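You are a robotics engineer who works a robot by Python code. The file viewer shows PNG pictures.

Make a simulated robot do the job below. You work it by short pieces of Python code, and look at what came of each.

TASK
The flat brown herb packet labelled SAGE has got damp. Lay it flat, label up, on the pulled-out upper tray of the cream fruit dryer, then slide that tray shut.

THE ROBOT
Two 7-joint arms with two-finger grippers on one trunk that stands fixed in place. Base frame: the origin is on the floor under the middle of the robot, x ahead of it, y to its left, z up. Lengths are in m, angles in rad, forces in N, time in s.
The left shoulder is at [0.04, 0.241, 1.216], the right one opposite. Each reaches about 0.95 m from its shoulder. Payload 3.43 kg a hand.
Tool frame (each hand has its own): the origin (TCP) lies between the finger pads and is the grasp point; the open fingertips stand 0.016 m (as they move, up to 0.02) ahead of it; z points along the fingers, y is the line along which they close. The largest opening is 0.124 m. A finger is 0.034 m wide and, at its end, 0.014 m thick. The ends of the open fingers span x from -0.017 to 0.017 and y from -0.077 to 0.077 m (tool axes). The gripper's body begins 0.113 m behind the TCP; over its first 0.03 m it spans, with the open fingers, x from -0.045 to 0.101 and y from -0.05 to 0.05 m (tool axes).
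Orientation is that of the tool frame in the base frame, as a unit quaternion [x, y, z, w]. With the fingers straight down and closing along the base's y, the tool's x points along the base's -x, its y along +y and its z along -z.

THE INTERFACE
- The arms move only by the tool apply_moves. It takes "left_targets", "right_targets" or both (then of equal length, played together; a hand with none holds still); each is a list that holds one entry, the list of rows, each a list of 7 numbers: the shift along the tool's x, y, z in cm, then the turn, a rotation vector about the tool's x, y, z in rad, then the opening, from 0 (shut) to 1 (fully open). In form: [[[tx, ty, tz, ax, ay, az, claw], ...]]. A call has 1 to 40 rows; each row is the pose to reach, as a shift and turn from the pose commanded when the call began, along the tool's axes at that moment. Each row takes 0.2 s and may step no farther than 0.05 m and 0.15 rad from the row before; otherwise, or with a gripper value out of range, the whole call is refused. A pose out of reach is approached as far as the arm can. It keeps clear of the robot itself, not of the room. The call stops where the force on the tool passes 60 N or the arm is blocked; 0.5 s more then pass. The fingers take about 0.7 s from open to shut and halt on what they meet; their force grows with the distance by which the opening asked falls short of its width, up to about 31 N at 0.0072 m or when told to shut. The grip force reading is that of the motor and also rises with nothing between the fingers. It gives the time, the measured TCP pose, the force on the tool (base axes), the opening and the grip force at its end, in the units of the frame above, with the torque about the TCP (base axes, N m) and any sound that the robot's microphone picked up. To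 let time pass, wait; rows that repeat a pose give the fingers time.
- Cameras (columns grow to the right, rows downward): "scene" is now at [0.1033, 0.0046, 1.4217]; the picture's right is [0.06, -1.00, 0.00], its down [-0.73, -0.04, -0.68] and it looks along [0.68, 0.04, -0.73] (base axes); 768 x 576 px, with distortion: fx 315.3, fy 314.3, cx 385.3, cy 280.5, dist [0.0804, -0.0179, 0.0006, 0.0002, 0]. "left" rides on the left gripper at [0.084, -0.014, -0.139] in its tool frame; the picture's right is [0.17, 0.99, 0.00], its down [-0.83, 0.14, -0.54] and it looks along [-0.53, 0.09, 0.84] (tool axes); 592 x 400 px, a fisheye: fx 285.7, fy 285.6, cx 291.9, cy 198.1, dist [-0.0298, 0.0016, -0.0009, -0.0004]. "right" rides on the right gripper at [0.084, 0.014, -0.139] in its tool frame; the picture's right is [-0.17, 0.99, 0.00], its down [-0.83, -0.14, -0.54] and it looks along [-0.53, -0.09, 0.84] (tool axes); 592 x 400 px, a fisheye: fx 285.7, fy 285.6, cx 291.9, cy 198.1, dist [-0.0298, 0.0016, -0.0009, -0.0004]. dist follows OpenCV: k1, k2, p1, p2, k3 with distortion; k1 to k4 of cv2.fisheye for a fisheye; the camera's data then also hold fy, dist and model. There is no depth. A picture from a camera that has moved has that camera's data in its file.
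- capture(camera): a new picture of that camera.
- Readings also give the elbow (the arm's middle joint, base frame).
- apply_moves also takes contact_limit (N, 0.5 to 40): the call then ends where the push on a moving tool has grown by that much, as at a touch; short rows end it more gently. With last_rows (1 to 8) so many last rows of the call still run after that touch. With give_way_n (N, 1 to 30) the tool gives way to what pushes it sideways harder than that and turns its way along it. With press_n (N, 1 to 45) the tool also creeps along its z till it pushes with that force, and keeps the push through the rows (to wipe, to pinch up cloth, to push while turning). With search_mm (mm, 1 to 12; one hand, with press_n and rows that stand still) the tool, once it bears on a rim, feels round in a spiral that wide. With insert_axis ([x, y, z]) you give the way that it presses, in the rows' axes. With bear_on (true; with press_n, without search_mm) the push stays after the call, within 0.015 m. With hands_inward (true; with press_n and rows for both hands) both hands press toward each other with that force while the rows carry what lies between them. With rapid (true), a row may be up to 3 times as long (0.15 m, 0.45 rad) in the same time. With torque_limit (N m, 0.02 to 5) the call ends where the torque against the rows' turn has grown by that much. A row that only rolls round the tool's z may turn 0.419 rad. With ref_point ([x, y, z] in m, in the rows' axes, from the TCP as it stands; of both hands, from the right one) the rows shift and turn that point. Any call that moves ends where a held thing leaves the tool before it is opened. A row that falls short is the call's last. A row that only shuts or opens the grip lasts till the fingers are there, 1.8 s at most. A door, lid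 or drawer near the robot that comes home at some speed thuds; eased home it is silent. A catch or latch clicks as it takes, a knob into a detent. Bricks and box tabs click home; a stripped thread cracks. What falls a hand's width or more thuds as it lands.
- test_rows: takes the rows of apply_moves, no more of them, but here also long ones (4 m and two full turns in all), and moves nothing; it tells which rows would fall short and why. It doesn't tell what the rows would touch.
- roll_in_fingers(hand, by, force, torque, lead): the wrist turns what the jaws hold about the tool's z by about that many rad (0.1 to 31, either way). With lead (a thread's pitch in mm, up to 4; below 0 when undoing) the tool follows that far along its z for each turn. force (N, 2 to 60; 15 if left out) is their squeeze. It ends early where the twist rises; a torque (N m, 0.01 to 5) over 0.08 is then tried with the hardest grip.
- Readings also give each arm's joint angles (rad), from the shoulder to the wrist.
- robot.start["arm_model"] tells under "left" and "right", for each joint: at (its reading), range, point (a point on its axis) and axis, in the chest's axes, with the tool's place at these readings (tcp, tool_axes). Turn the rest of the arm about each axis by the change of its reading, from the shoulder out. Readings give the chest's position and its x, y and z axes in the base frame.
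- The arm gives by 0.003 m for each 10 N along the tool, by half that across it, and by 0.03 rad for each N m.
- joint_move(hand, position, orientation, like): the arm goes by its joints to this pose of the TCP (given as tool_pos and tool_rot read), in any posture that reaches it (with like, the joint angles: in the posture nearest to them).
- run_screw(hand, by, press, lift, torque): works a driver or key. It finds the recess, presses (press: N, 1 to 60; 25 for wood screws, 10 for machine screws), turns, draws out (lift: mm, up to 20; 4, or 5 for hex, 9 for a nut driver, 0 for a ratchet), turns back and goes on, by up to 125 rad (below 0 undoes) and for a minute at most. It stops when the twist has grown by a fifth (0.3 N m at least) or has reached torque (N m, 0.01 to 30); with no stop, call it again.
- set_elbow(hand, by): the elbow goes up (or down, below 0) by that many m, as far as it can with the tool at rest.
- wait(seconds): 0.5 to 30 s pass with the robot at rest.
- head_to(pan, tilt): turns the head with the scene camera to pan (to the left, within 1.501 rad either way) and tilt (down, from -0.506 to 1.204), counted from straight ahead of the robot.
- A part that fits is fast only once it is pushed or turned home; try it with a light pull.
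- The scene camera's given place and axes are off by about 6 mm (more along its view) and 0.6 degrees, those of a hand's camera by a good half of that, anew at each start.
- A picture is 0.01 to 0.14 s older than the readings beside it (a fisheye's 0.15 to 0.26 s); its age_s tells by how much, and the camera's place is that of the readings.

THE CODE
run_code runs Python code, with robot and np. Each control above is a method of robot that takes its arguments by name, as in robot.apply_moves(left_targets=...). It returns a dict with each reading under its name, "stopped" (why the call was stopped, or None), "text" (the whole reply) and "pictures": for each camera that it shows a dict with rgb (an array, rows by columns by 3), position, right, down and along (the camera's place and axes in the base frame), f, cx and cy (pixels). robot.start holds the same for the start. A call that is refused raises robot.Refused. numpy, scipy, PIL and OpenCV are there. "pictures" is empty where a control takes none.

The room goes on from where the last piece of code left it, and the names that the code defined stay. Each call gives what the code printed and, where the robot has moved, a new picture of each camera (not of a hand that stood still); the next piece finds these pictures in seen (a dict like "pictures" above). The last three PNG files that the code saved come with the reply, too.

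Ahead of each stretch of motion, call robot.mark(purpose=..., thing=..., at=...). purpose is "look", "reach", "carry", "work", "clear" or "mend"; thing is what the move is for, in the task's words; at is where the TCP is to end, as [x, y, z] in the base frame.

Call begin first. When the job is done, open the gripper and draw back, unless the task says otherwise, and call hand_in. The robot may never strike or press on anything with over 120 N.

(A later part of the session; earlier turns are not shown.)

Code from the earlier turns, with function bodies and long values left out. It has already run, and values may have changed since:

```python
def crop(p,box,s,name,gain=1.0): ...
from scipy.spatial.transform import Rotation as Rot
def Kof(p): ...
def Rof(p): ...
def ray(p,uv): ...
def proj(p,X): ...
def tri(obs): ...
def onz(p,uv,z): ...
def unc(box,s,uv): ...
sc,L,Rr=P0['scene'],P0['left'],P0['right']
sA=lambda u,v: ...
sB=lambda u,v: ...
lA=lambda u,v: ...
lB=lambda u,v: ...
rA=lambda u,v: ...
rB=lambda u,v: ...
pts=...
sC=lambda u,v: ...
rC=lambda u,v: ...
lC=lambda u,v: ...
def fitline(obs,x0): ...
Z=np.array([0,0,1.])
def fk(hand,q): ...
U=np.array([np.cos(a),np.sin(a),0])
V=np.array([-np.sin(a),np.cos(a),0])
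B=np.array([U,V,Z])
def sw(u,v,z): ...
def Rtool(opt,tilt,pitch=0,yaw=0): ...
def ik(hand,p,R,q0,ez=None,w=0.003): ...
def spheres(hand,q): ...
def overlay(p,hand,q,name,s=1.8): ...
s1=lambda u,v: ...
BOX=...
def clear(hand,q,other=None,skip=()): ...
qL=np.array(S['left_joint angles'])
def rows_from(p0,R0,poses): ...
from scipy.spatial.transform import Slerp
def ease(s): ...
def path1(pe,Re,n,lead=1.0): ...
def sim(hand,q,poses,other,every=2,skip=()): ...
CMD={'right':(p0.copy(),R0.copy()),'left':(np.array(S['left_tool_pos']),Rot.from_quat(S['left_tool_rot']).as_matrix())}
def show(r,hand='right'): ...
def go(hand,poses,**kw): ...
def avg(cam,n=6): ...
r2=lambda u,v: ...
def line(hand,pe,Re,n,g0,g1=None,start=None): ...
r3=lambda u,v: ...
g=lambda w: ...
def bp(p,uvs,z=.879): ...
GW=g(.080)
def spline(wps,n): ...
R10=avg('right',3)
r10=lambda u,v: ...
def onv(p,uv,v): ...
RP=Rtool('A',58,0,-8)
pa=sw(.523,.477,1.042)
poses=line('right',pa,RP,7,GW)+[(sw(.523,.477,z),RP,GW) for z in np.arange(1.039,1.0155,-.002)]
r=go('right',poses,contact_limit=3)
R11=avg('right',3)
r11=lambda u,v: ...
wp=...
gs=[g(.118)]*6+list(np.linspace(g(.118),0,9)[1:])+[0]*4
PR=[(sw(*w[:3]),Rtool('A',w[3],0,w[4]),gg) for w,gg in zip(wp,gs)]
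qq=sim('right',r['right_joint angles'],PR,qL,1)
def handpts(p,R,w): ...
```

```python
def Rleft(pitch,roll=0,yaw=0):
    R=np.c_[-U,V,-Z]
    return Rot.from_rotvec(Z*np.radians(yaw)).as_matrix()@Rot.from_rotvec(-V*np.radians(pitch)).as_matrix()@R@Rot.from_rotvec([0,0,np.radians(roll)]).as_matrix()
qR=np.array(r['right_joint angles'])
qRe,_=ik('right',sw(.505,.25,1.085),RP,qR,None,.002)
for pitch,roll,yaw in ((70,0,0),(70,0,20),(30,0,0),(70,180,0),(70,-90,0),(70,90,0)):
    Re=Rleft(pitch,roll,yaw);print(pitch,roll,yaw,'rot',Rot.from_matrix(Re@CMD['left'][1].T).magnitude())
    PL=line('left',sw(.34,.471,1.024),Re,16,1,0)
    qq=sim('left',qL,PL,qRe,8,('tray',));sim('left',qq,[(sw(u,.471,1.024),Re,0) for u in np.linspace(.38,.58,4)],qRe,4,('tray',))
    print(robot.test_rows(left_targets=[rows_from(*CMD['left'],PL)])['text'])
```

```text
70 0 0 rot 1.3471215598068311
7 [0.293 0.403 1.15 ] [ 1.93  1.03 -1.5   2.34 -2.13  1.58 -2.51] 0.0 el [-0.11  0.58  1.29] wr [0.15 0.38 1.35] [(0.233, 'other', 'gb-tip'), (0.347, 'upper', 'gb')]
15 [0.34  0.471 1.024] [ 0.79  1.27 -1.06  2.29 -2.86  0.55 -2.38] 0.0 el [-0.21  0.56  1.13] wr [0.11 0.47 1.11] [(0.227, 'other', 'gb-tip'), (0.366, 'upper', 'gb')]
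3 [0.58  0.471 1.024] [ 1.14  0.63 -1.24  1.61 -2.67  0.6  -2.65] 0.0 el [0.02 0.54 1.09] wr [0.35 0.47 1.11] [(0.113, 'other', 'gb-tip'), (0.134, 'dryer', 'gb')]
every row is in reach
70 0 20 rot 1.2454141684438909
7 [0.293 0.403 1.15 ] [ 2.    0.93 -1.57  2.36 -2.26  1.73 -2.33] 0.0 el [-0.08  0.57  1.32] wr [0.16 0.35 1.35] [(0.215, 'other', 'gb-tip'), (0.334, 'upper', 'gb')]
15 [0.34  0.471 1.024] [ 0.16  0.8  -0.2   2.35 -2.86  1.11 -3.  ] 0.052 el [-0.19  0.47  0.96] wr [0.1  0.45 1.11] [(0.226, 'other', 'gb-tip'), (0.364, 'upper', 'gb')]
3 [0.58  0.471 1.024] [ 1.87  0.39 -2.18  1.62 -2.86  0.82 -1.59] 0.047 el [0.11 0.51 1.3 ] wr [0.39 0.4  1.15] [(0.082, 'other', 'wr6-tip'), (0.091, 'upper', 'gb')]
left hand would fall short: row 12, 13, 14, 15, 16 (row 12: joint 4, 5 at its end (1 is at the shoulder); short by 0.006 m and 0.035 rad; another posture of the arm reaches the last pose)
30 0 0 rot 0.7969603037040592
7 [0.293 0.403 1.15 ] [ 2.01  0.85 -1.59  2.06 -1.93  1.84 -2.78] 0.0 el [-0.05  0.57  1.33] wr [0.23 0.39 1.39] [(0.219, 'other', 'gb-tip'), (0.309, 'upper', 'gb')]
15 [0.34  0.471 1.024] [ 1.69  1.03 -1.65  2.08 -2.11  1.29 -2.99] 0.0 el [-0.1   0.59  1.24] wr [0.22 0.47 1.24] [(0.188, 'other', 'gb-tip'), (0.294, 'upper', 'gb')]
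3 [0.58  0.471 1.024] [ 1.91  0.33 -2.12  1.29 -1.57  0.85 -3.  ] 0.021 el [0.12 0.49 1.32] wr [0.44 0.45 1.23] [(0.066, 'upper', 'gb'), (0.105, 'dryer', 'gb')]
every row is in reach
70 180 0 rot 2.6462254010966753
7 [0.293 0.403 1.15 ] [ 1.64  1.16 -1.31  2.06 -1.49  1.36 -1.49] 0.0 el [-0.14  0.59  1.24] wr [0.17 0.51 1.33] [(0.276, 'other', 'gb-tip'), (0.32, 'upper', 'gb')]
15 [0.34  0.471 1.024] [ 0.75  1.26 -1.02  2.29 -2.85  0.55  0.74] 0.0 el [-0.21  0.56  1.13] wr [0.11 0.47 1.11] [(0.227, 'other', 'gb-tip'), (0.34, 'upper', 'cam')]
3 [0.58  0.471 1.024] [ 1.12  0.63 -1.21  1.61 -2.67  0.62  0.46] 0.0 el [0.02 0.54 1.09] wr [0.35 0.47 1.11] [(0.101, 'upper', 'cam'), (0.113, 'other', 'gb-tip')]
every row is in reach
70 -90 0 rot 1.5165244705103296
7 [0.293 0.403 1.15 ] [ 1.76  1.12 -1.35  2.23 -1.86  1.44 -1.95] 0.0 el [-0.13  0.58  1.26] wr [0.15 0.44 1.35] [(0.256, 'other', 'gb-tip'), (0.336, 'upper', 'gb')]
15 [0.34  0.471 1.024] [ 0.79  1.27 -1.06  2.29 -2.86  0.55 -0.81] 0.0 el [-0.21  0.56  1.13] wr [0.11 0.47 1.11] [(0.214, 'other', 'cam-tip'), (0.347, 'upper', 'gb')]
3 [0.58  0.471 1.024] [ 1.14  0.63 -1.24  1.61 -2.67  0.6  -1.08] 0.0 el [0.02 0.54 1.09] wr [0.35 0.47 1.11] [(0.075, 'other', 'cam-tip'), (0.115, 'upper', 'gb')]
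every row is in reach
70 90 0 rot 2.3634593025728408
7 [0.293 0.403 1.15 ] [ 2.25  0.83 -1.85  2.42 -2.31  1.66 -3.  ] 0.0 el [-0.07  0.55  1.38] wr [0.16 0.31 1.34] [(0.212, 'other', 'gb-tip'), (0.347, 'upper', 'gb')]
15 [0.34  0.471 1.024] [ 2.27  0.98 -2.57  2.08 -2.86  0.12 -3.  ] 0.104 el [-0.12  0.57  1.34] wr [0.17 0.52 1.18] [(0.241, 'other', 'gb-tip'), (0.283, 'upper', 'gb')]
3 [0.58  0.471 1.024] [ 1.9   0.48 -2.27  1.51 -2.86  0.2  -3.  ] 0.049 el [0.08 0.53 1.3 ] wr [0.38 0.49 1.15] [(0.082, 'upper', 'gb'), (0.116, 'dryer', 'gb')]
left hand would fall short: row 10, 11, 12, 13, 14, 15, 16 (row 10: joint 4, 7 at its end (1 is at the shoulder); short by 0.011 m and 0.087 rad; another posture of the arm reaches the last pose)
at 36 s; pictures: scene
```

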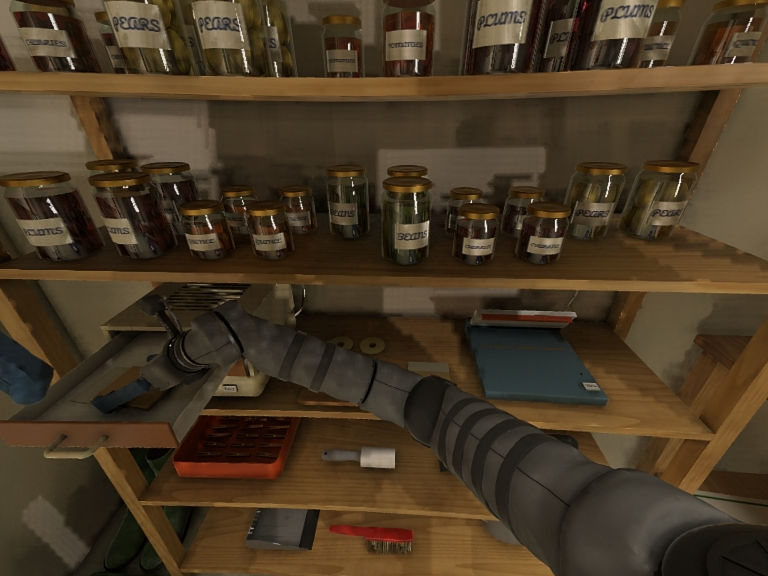

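```python
print('wall foot',onz(sc,(110,465),0),onz(sc,(275,335),0))
print('rack end',tri([(sc,(218,62)),(Rr,(553,362))]),tri([(sc,(218,62)),(Rr,(547,347))]))
for z in (1.2,1.3): print('rack',onz(sc,(5,60),z),onz(sc,(120,50),z),onz(L,(585,280),z),onz(L,(470,370),z))
RL=Rleft(63)
PL=line('left',sw(.35,.471,1.027),RL,14,1,0)
qq=sim('left',qL,PL,qR,2,('tray',));print(fk('left',qq)[2][3])
sim('left',qq,[(sw(u,.471,1.027),RL,0) for u in np.linspace(.38,.58,4)],qRe,1,('tray',))
wp=spline([[.523,.477,1.0235],[.521,.470,1.055],[.513,.42,1.085],[.505,.32,1.092],[.50,.22,1.088]],14)
PR=[(sw(*w),RP,g(.12)) for w in wp]
sim('right',qR,PR,qL,2)
print(robot.test_rows(right_targets=[rows_from(*CMD['right'],PR+PR[-1:])],left_targets=[rows_from(*CMD['left'],PL+[(sw(.59,.471,1.027),RL,0)])])['text'])
```

```text
wall foot [0.3927 1.0764 0.    ] [0.992  0.6331 0.    ]
rack end (array([0.7072, 0.3023, 1.2812]), array([  1.0522,  -7.9462,  -6.0794, -12.2177])) (array([0.7138, 0.311 , 1.2704]), array([ 0.1168, -1.0008, -0.7652, -1.51  ]))
rack [0.9231 0.8892 1.2   ] [1.0458 0.7124 1.2   ] [0.5642 0.9179 1.2   ] [0.9223 0.7278 1.2   ]
rack [0.5533 0.4902 1.3   ] [0.6207 0.3932 1.3   ] [0.446  0.5467 1.3   ] [0.6371 0.4453 1.3   ]
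1 [0.257 0.349 1.252] [ 2.23  0.7  -1.54  1.92 -1.78  2.17 -2.66] 0.0 el [-0.03  0.53  1.4 ] wr [0.23 0.34 1.5 ] [(0.233, 'other', 'gb-wr6'), (0.312, 'top', 'wr')]
3 [0.272 0.369 1.216] [ 2.14  0.79 -1.51  2.06 -1.87  1.99 -2.61] 0.0 el [-0.05  0.55  1.37] wr [0.21 0.35 1.45] [(0.213, 'other', 'gb-wr6'), (0.334, 'top', 'gb')]
5 [0.289 0.391 1.174] [ 2.02  0.92 -1.5   2.21 -2.    1.76 -2.57] 0.0 el [-0.08  0.57  1.32] wr [0.18 0.37 1.39] [(0.192, 'other', 'gb-wr6'), (0.339, 'upper', 'gb')]
7 [0.308 0.415 1.13 ] [ 1.86  1.05 -1.53  2.33 -2.18  1.48 -2.55] 0.0 el [-0.11  0.58  1.28] wr [0.16 0.4  1.32] [(0.179, 'other', 'gb-wr6'), (0.335, 'upper', 'gb')]
9 [0.325 0.438 1.087] [ 1.68  1.17 -1.57  2.37 -2.38  1.16 -2.52] 0.0 el [-0.15  0.58  1.23] wr [0.14 0.42 1.25] [(0.178, 'other', 'gb-wr6'), (0.337, 'upper', 'gb')]
11 [0.34  0.458 1.052] [ 1.51  1.24 -1.6   2.34 -2.57  0.84 -2.45] 0.0 el [-0.17  0.58  1.2 ] wr [0.13 0.45 1.19] [(0.175, 'other', 'gb-tip'), (0.34, 'upper', 'gb')]
13 [0.35  0.471 1.027] [ 1.37  1.25 -1.6   2.27 -2.73  0.62 -2.36] 0.0 el [-0.18  0.58  1.19] wr [0.13 0.47 1.14] [(0.164, 'other', 'gb-tip'), (0.345, 'upper', 'gb')]
[0.1797 0.5792 1.1857]
0 [0.38  0.471 1.027] [ 1.38  1.17 -1.59  2.2  -2.73  0.64 -2.36] 0.0 el [-0.15  0.58  1.18] wr [0.16 0.47 1.14] [(0.191, 'other', 'gb-tip'), (0.316, 'upper', 'gb')]
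1 [0.447 0.471 1.027] [ 1.41  0.99 -1.59  2.03 -2.7   0.65 -2.37] 0.0 el [-0.08  0.59  1.18] wr [0.23 0.47 1.14] [(0.148, 'other', 'gb-tip'), (0.251, 'upper', 'gb')]
2 [0.513 0.471 1.027] [ 1.43  0.81 -1.6   1.82 -2.63  0.63 -2.4 ] 0.0 el [-0.02  0.58  1.18] wr [0.3  0.47 1.14] [(0.12, 'other', 'gb-tip'), (0.187, 'upper', 'gb')]
3 [0.58  0.471 1.027] [ 1.46  0.64 -1.63  1.59 -2.52  0.56 -2.46] 0.0 el [0.04 0.56 1.18] wr [0.36 0.47 1.14] [(0.113, 'other', 'gb-tip'), (0.126, 'upper', 'gb')]
1 [0.522 0.474 1.045] [ 1.04  0.23 -0.9   1.51 -2.64  1.18 -0.17] 0.0 el [ 0.47 -0.04  1.05] wr [0.49 0.27 1.17] [(0.037, 'upper', 'wr6b'), (0.041, 'tray', 'gb')]
3 [0.517 0.448 1.075] [ 1.07  0.29 -0.89  1.62 -2.64  1.26 -0.14] 0.0 el [ 0.48 -0.06  1.06] wr [0.49 0.24 1.2 ] [(0.03, 'upper', 'gb'), (0.071, 'tray', 'gb')]
5 [0.51  0.394 1.09 ] [ 1.04  0.41 -0.86  1.82 -2.63  1.33 -0.11] 0.0 el [ 0.49 -0.1   1.06] wr [0.48 0.19 1.22] [(0.035, 'upper', 'gb'), (0.08, 'jars', 'gb')]
7 [0.506 0.336 1.092] [ 0.99  0.55 -0.81  1.99 -2.59  1.37 -0.09] 0.0 el [ 0.5  -0.16  1.06] wr [0.48 0.13 1.22] [(0.039, 'upper', 'gb'), (0.083, 'jars', 'gb')]
9 [0.503 0.283 1.091] [ 0.92  0.68 -0.74  2.12 -2.53  1.36 -0.08] 0.0 el [ 0.5  -0.21  1.05] wr [0.47 0.08 1.22] [(0.042, 'upper', 'gb'), (0.086, 'jars', 'gb')]
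11 [0.501 0.241 1.089] [ 0.85  0.79 -0.67  2.21 -2.47  1.34 -0.09] 0.0 el [ 0.49 -0.25  1.05] wr [0.47 0.04 1.22] [(0.044, 'upper', 'gb'), (0.089, 'jars', 'gb')]
13 [0.5   0.22  1.088] [ 0.81  0.85 -0.63  2.26 -2.43  1.32 -0.09] 0.0 el [ 0.48 -0.28  1.06] wr [0.47 0.01 1.22] [(0.045, 'upper', 'gb'), (0.09, 'jars', 'gb')]
every row is in reach
at 36 s; pictures: scene
```

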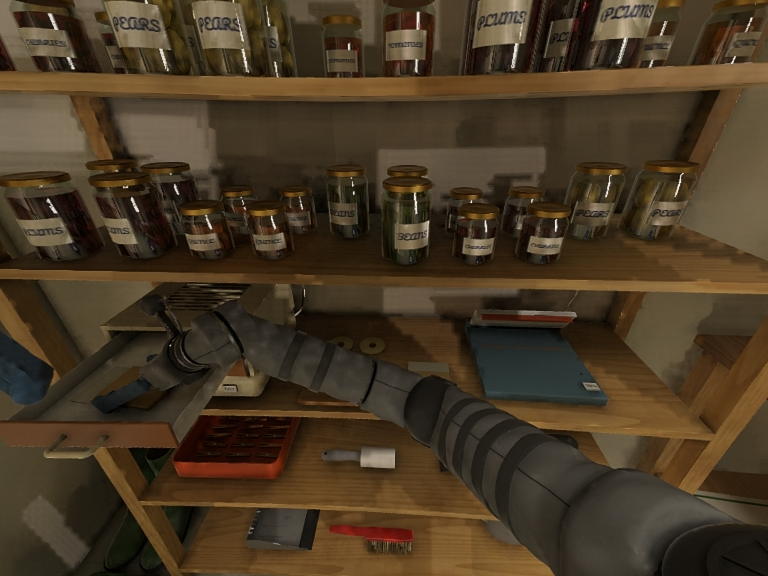

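```python
crop(sc,(0,0,260,160),5,'a.png',1.8)
crop(L,(420,160,592,400),4.5,'b.png',1.4)
crop(Rr,(490,230,592,400),6,'c.png',1.6)
```

```text
at 36 s; pictures: a.png, b.png, c.png
```

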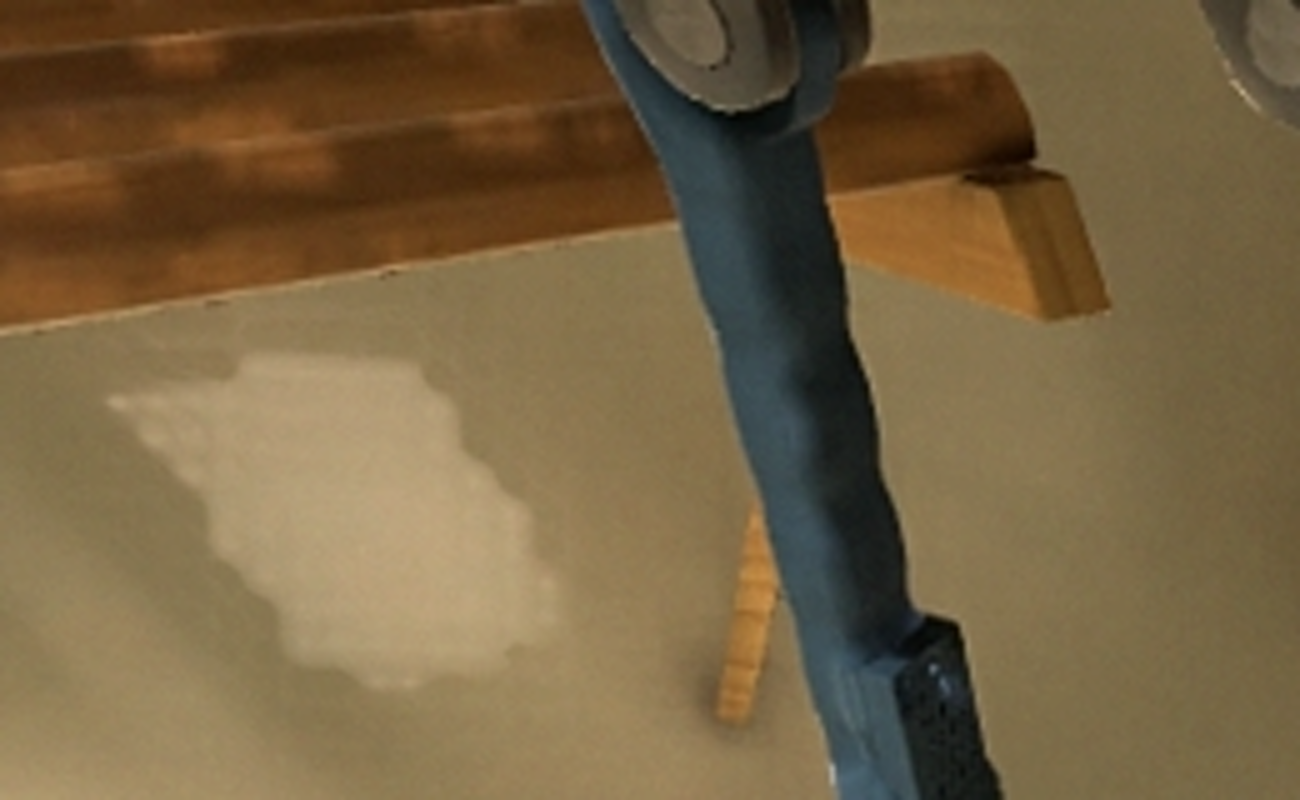

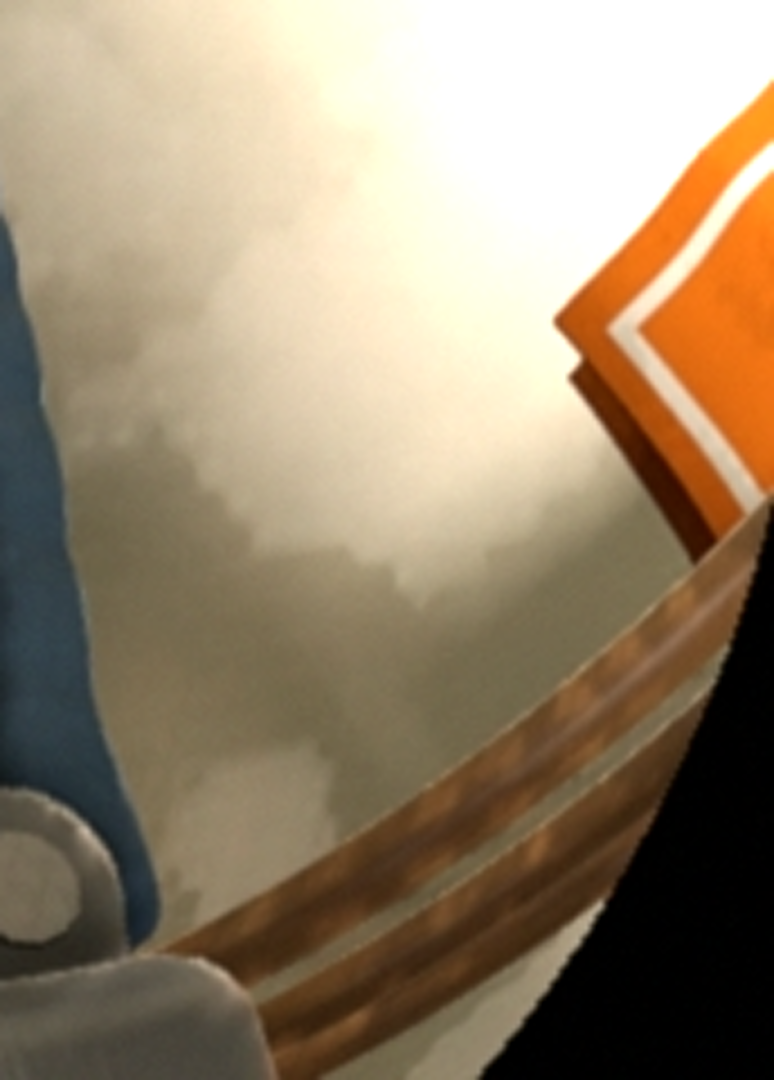

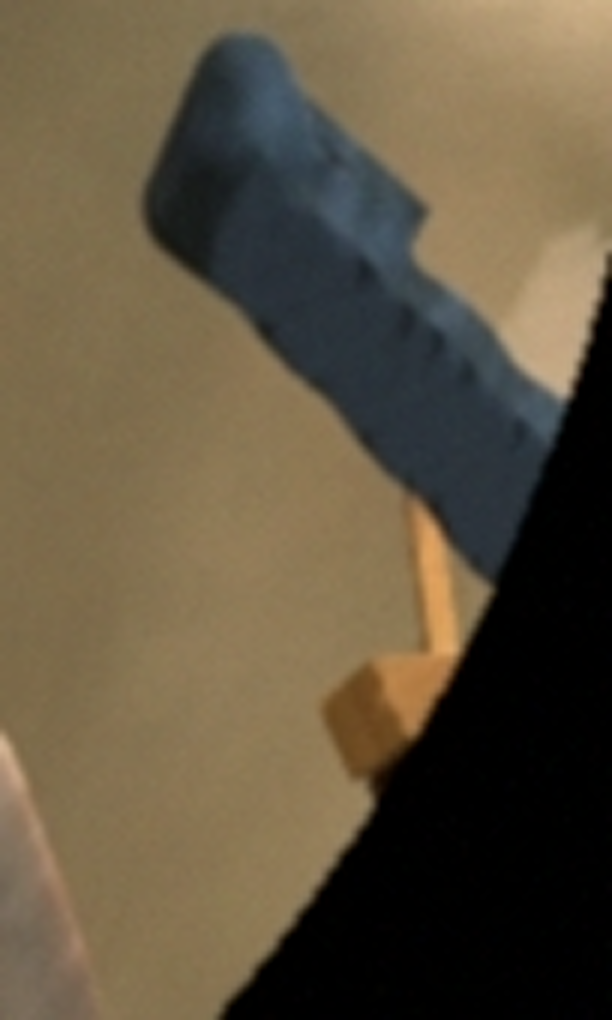

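```python
sD=lambda u,v:(sc,unc((0,0),5,(u,v)));lD=lambda u,v:(L,unc((420,160),4.5,(u,v)));rD=lambda u,v:(Rr,unc((490,230),6,(u,v)))
for o in ([sD(1110,310),rD(322,708)],[sD(1040,320),rD(375,660)],[sD(1065,175),rD(355,778)]):
    X,res=tri(o);print(B@X,res.round(1))
print(fitline([sD(0,335),sD(680,222),sD(1000,168),lD(150,955),lD(450,772),lD(740,525)],[np.radians(55),.68,1.3]))
print(fitline([sD(0,172),sD(600,100),sD(980,52),lD(255,985),lD(480,845),lD(720,652)],[np.radians(55),.68,1.3]))
for v in (.7,.8,.9): print('towel',onv(*lD(555,320),v),onv(*lD(725,535),v))
print('wall',B@onz(sc,(110,465),0),B@onz(sc,(275,335),0))
```

```text
[0.4203 0.6678 1.2674] [ 0.  -0.3 -0.2 -0.4]
[0.3969 0.6705 1.2676] [-0.   0.1  0.1  0.2]
[0.4191 0.6664 1.3012] [-0.1  0.5  0.4  0.8]
(np.float64(56.533600573221776), np.float64(0.6667391563465183), np.float64(1.3041027883816128), array([-0. , -0. ,  0. ,  0. , -0.1,  0.1]))
(np.float64(55.87273643766261), np.float64(0.6702916463541271), np.float64(1.3302452342910567), array([ 0.1, -0.1, -0. ,  0.2, -0.3,  0.1]))
towel [0.0642 0.7    1.1838] [0.062  0.7    1.2939]
towel [0.0352 0.8    1.1293] [0.0325 0.8    1.2654]
towel [0.0063 0.9    1.0747] [0.003  0.9    1.2369]
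wall [-0.2879  1.109   0.    ] [0.4571 1.0844 0.    ]
at 36 s; pictures: none, as the robot has not moved
```

```python
BOX['rack']=((-.8,.657,1.295),(.43,1.1,1.37));BOX['bracket']=((.39,.66,1.26),(.425,1.1,1.31));BOX['towel']=((-.5,.70,1.05),(.07,.95,1.33))
pL0,RL0=CMD['left']
def pathL(pe,Re,n,ku,kv,kz,kr):
    sl=Slerp([0,1],Rot.from_matrix([RL0,Re]));a_=B@pL0;b_=B@pe;out=[]
    f=lambda s,k: s+k*s*(1-s)
    for i in range(1,n+1):
        s=ease(i/n)
        out.append((sw(*(a_+(b_-a_)*np.array([f(s,ku),f(s,kv),f(s,kz)]))),sl(f(s,kr)).as_matrix(),max(0,1-i/(n*.55))))
    return out
for pitch,yaw,ks in ((63,0,(0,0,0,0)),(63,0,(.8,-1,.8,-.6)),(58,8,(.8,-1,.8,-.6)),(55,12,(.8,-1,.8,-.6)),(55,12,(1,-1,1,-.9))):
    Re=Rleft(pitch,0,yaw);PL=pathL(sw(.355,.471,1.028),Re,14,*ks);q=qL;ms=[];es=[]
    for p,R,_ in PL:
        q,e=ik('left',p,R,q,None,.002);ms.append(clear('left',q,qR,('tray',))[0]);es.append(e)
    print(pitch,yaw,ks,min(ms),[m[0] for m in ms],q.round(2),round(max(es),4))
    print(robot.test_rows(left_targets=[rows_from(*CMD['left'],PL)])['text'])
```

```text
63 0 (0, 0, 0, 0) (0.031, 'rack', 'el') [0.088, 0.077, 0.066, 0.056, 0.046, 0.037, 0.031, 0.033, 0.032, 0.038, 0.047, 0.057, 0.065, 0.069] [ 1.37  1.24 -1.59  2.26 -2.72  0.62 -2.36] 0.0
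every row is in reach
63 0 (0.8, -1, 0.8, -0.6) (0.033, 'rack', 'el') [0.089, 0.08, 0.073, 0.066, 0.058, 0.049, 0.041, 0.039, 0.033, 0.035, 0.044, 0.054, 0.063, 0.068] [ 1.39  1.24 -1.62  2.26 -2.73  0.62 -2.35] 0.0
every row is in reach
58 8 (0.8, -1, 0.8, -0.6) (0.033, 'rack', 'el') [0.089, 0.081, 0.074, 0.067, 0.06, 0.053, 0.045, 0.041, 0.036, 0.033, 0.037, 0.045, 0.053, 0.06] [ 1.49  1.17 -1.67  2.31 -2.81  0.9  -2.28] 0.0
every row is in reach
55 12 (0.8, -1, 0.8, -0.6) (0.034, 'rack', 'el') [0.089, 0.082, 0.075, 0.068, 0.062, 0.055, 0.047, 0.042, 0.039, 0.034, 0.035, 0.04, 0.047, 0.053] [ 1.54  1.13 -1.7   2.32 -2.82  1.04 -2.27] 0.0
every row is in reach
55 12 (1, -1, 1, -0.9) (0.035, 'rack', 'el') [0.089, 0.082, 0.076, 0.07, 0.064, 0.058, 0.051, 0.046, 0.042, 0.036, 0.035, 0.039, 0.046, 0.053] [ 1.54  1.13 -1.7   2.32 -2.82  1.04 -2.27] 0.0
every row is in reach
at 36 s; pictures: scene
```

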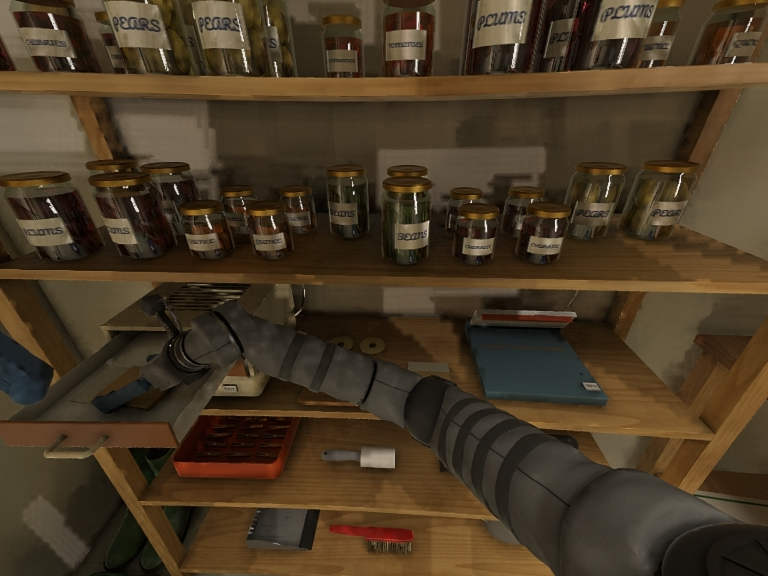

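```python
pr=sw(.523,.477,1.0228)
robot.mark(purpose='clear',thing='herb packet labelled SAGE',at=PR[-1][0].tolist())
r=go('right',[(pr,RP,g(.1)),(pr,RP,g(.12))])
if r['right_width']>.112:
    r=go('right',PR)
R12=avg('right',3);crop(R12,(120,0,480,260),3.6,'a.png',1.8)
sc12=avg('scene',3);crop(sc12,(0,270,310,480),4.5,'b.png',1.6)
L12=avg('left',3);crop(L12,(150,150,350,350),5,'c.png',1.6)
```

```text
stopped None t 37.4 tcp [0.5235 0.476  1.0228] cmd [0.523  0.477  1.0228] roterr [-0.0036  0.0013 -0.0069]
F [0.0766 0.4173 0.6   ] T [-0.02, 0.0, -0.01] w 0.1201 grip 0.0 q [ 1.011  0.218 -0.902  1.496 -2.655  1.143 -0.169] elbow [ 0.4629 -0.043   1.0373]
[(0.02, 'tray', 'gb'), (0.038, 'upper', 'wr6b'), (0.05, 'dryer', 'gb')]
["right joints allow a turn about the tool's z of: [3.491, -4.712]"]
stopped None t 40.6 tcp [0.5003 0.2212 1.088 ] cmd [0.5   0.22  1.088] roterr [ 0.0027 -0.0008 -0.0006]
F [-0.2271  0.3293 -0.1   ] T [-0.01, 0.01, 0.01] w 0.1201 grip 0.1 q [ 0.806  0.85  -0.635  2.258 -2.426  1.318 -0.087] elbow [ 0.4855 -0.2778  1.0585]
[(0.045, 'upper', 'gb'), (0.09, 'jars', 'gb'), (0.181, 'scale', 'el')]
["right joints allow a turn about the tool's z of: [3.665, -4.538]"]
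at 41 s; pictures: scene, right, a.png, b.png, c.png
```

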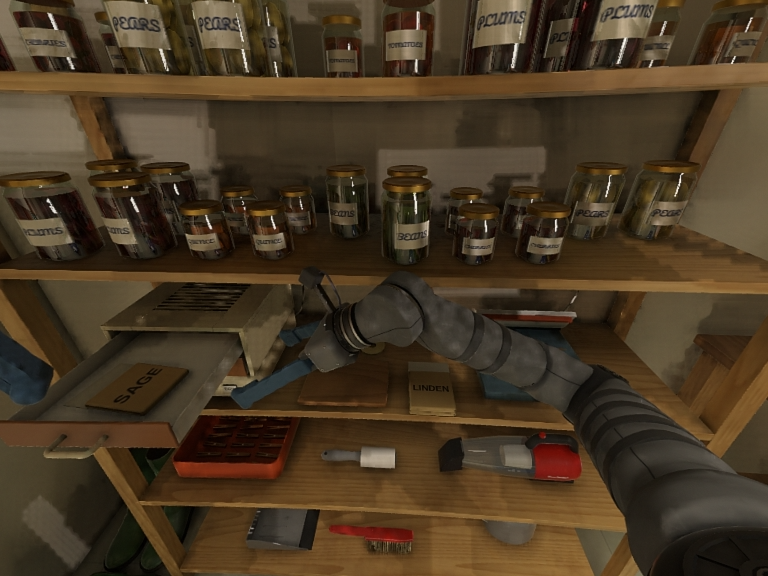

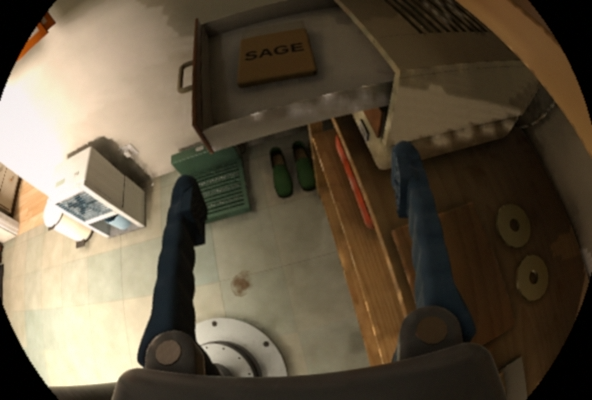

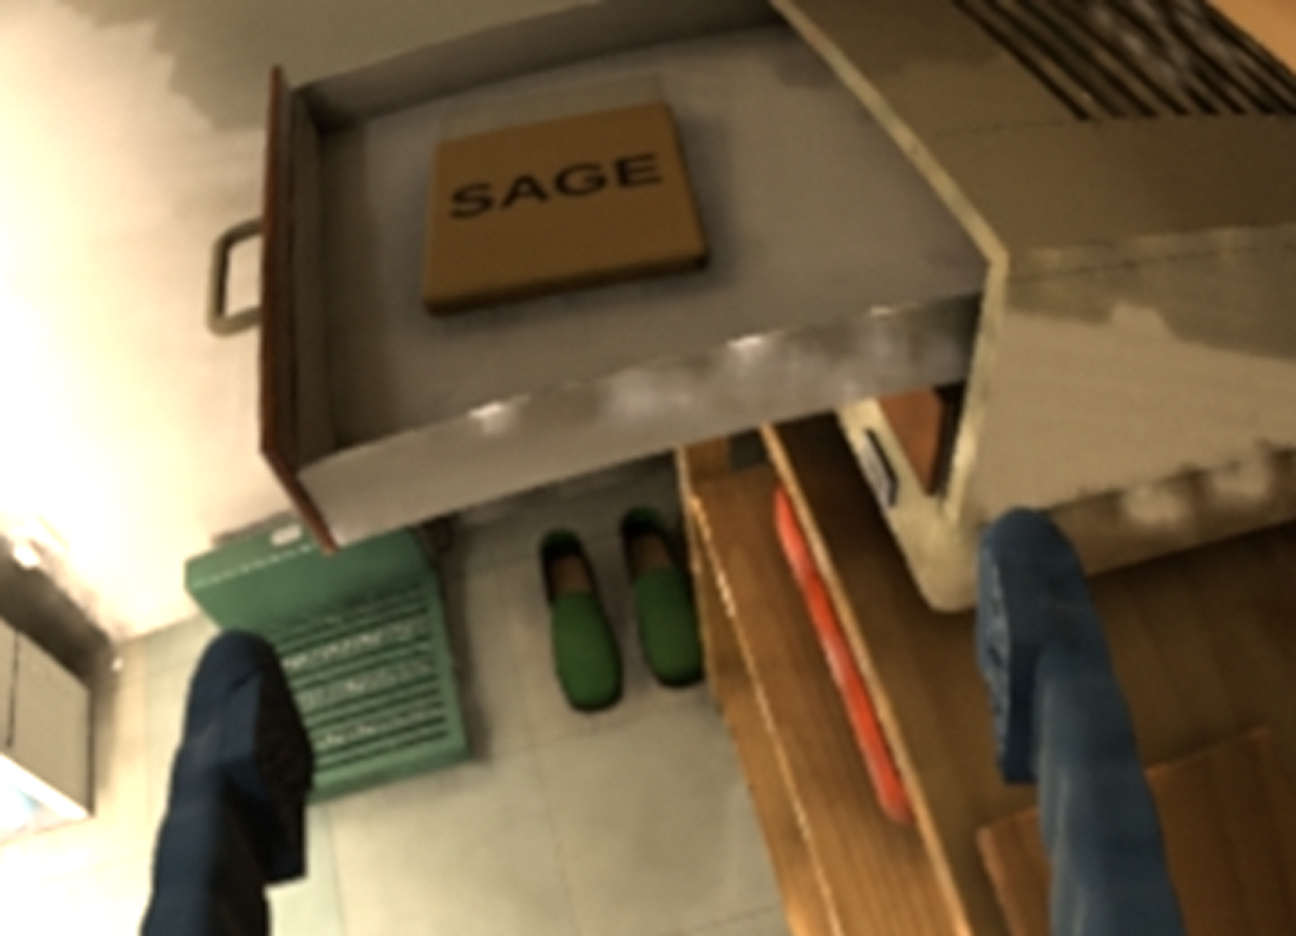

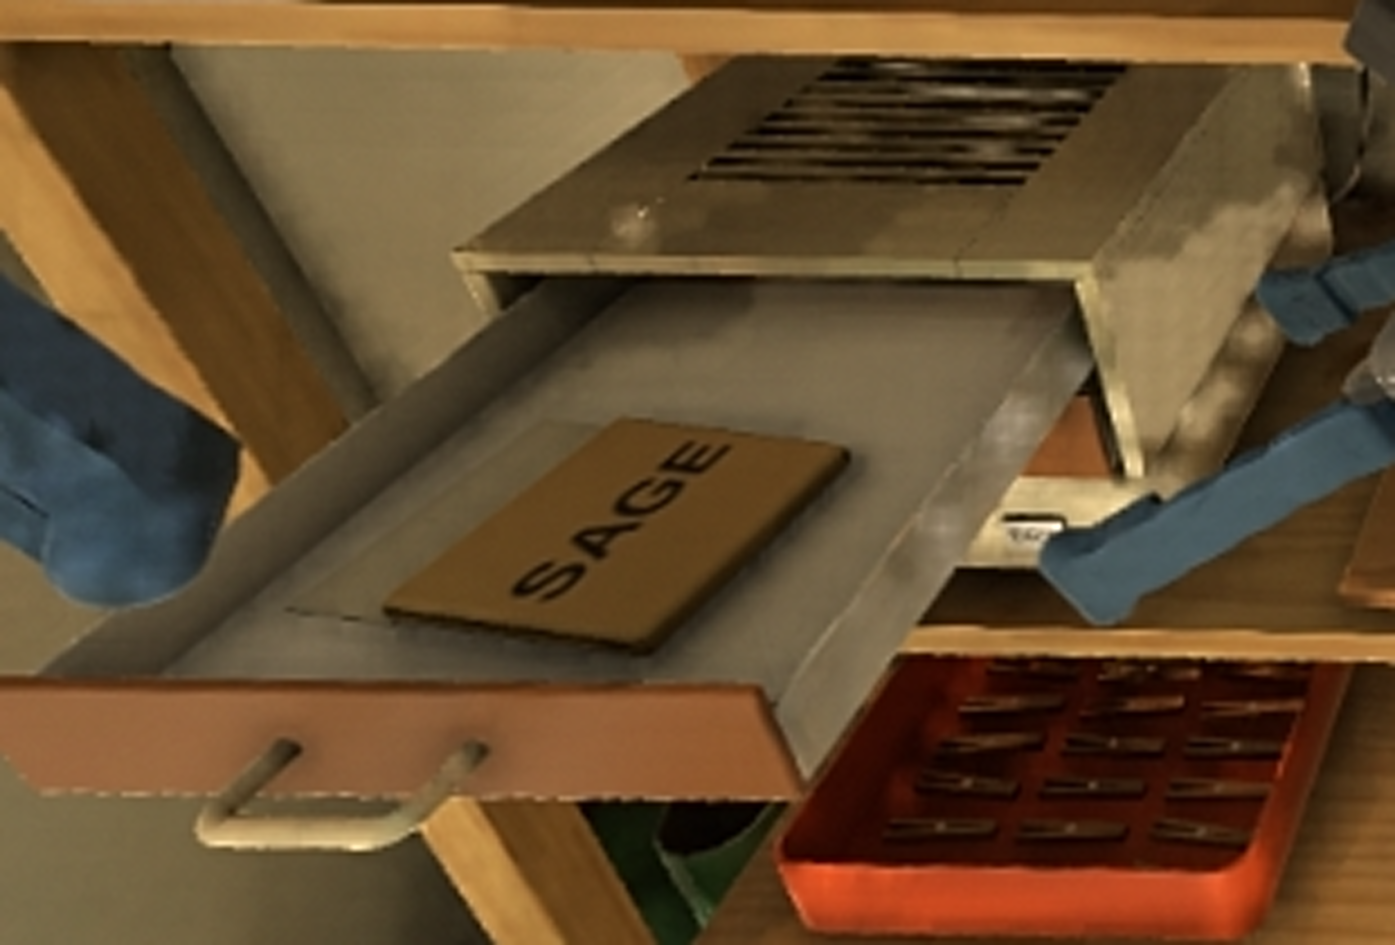

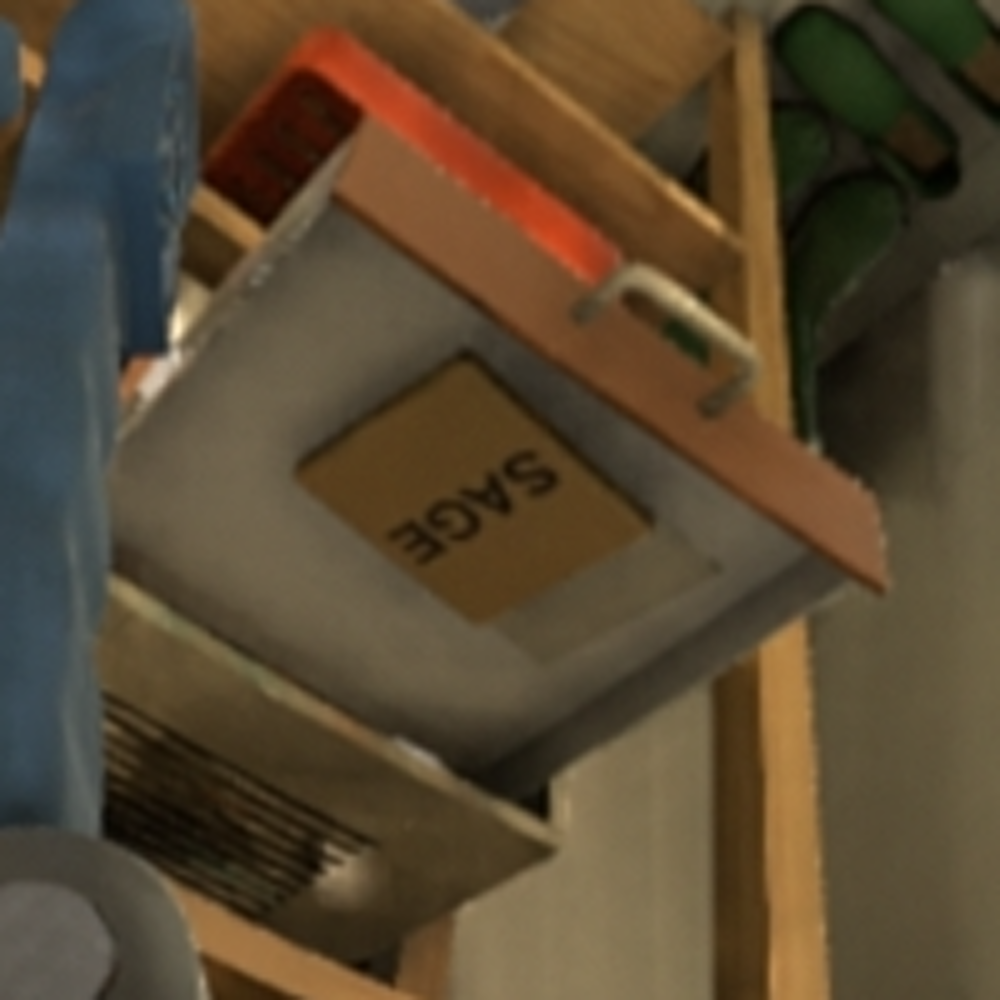

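```python
r12=lambda u,v:(R12,unc((120,0),3.6,(u,v)))
for k,o in {'trayTL':[r10(290,350),r11(206,235),r12(276,66),lB(886,592)],'trayTR':[r12(266,450),lB(333,196),rB(915,255)],'dryTR':[r10(1184,882),r12(1005,255),rB(700,503)],'hL':[r12(220,243),lB(752,360),rB(1105,268)],'hR':[r12(217,322),lB(637,273),rB(1055,243)]}.items():
    X,res=tri(o);print(k,B@X,res.round(1))
print('right wall top',B@onz(*r12(310,465),1.034),B@onz(*r12(975,293),1.034))
RL=Rleft(63);PL=pathL(sw(.356,.471,1.0265),RL,15,.2,-.2,.3,0)
robot.mark(purpose='reach',thing='upper tray of the fruit dryer',at=PL[-1][0].tolist())
r=go('left',PL)
crop(avg('right',3),(60,0,420,260),3.6,'a.png',1.6)
crop(avg('scene',3),(0,300,310,510),4.5,'b.png',1.6)
L13=avg('left',3);crop(L13,(100,50,500,350),3.2,'c.png',1.4)
```

```text
trayTL [0.4227 0.5994 1.0418] [-0.9  0.7  0.2 -0.6  1.2 -0.6  0.2 -0.9]
trayTR [0.4236 0.3443 1.0435] [ 0.5 -0.7 -0.1 -2.3  0.5  1. ]
dryTR [0.6281 0.3335 1.057 ] [-1.5  0.2  1.2 -0.9 -0.9  0.8]
hL [0.392  0.4956 1.0195] [ 0.4 -0.5 -0.3 -1.   0.7  0.2]
hR [0.3932 0.4433 1.0193] [ 0.1 -0.3  0.1 -0.8  0.1  0.3]
right wall top [0.4323 0.3418 1.034 ] [0.625  0.3428 1.034 ]
stopped None t 44.1 tcp [0.3556 0.4684 1.0252] cmd [0.356  0.471  1.0265] roterr [-0.0006  0.0013 -0.0059]
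F [0.6017 0.5366 0.5   ] T [0.02, -0.04, 0.01] w 0.0 grip 28.7 q [ 1.358  1.236 -1.592  2.26  -2.742  0.62  -2.353] elbow [-0.1743  0.5799  1.181 ]
[(0.069, 'towel', 'fa'), (0.074, 'rack', 'el'), (0.156, 'tray', 'gb')]
["left joints allow a turn about the tool's z of: [0.873, -6.283]"]
at 44 s; pictures: scene, left, a.png, b.png, c.png
```

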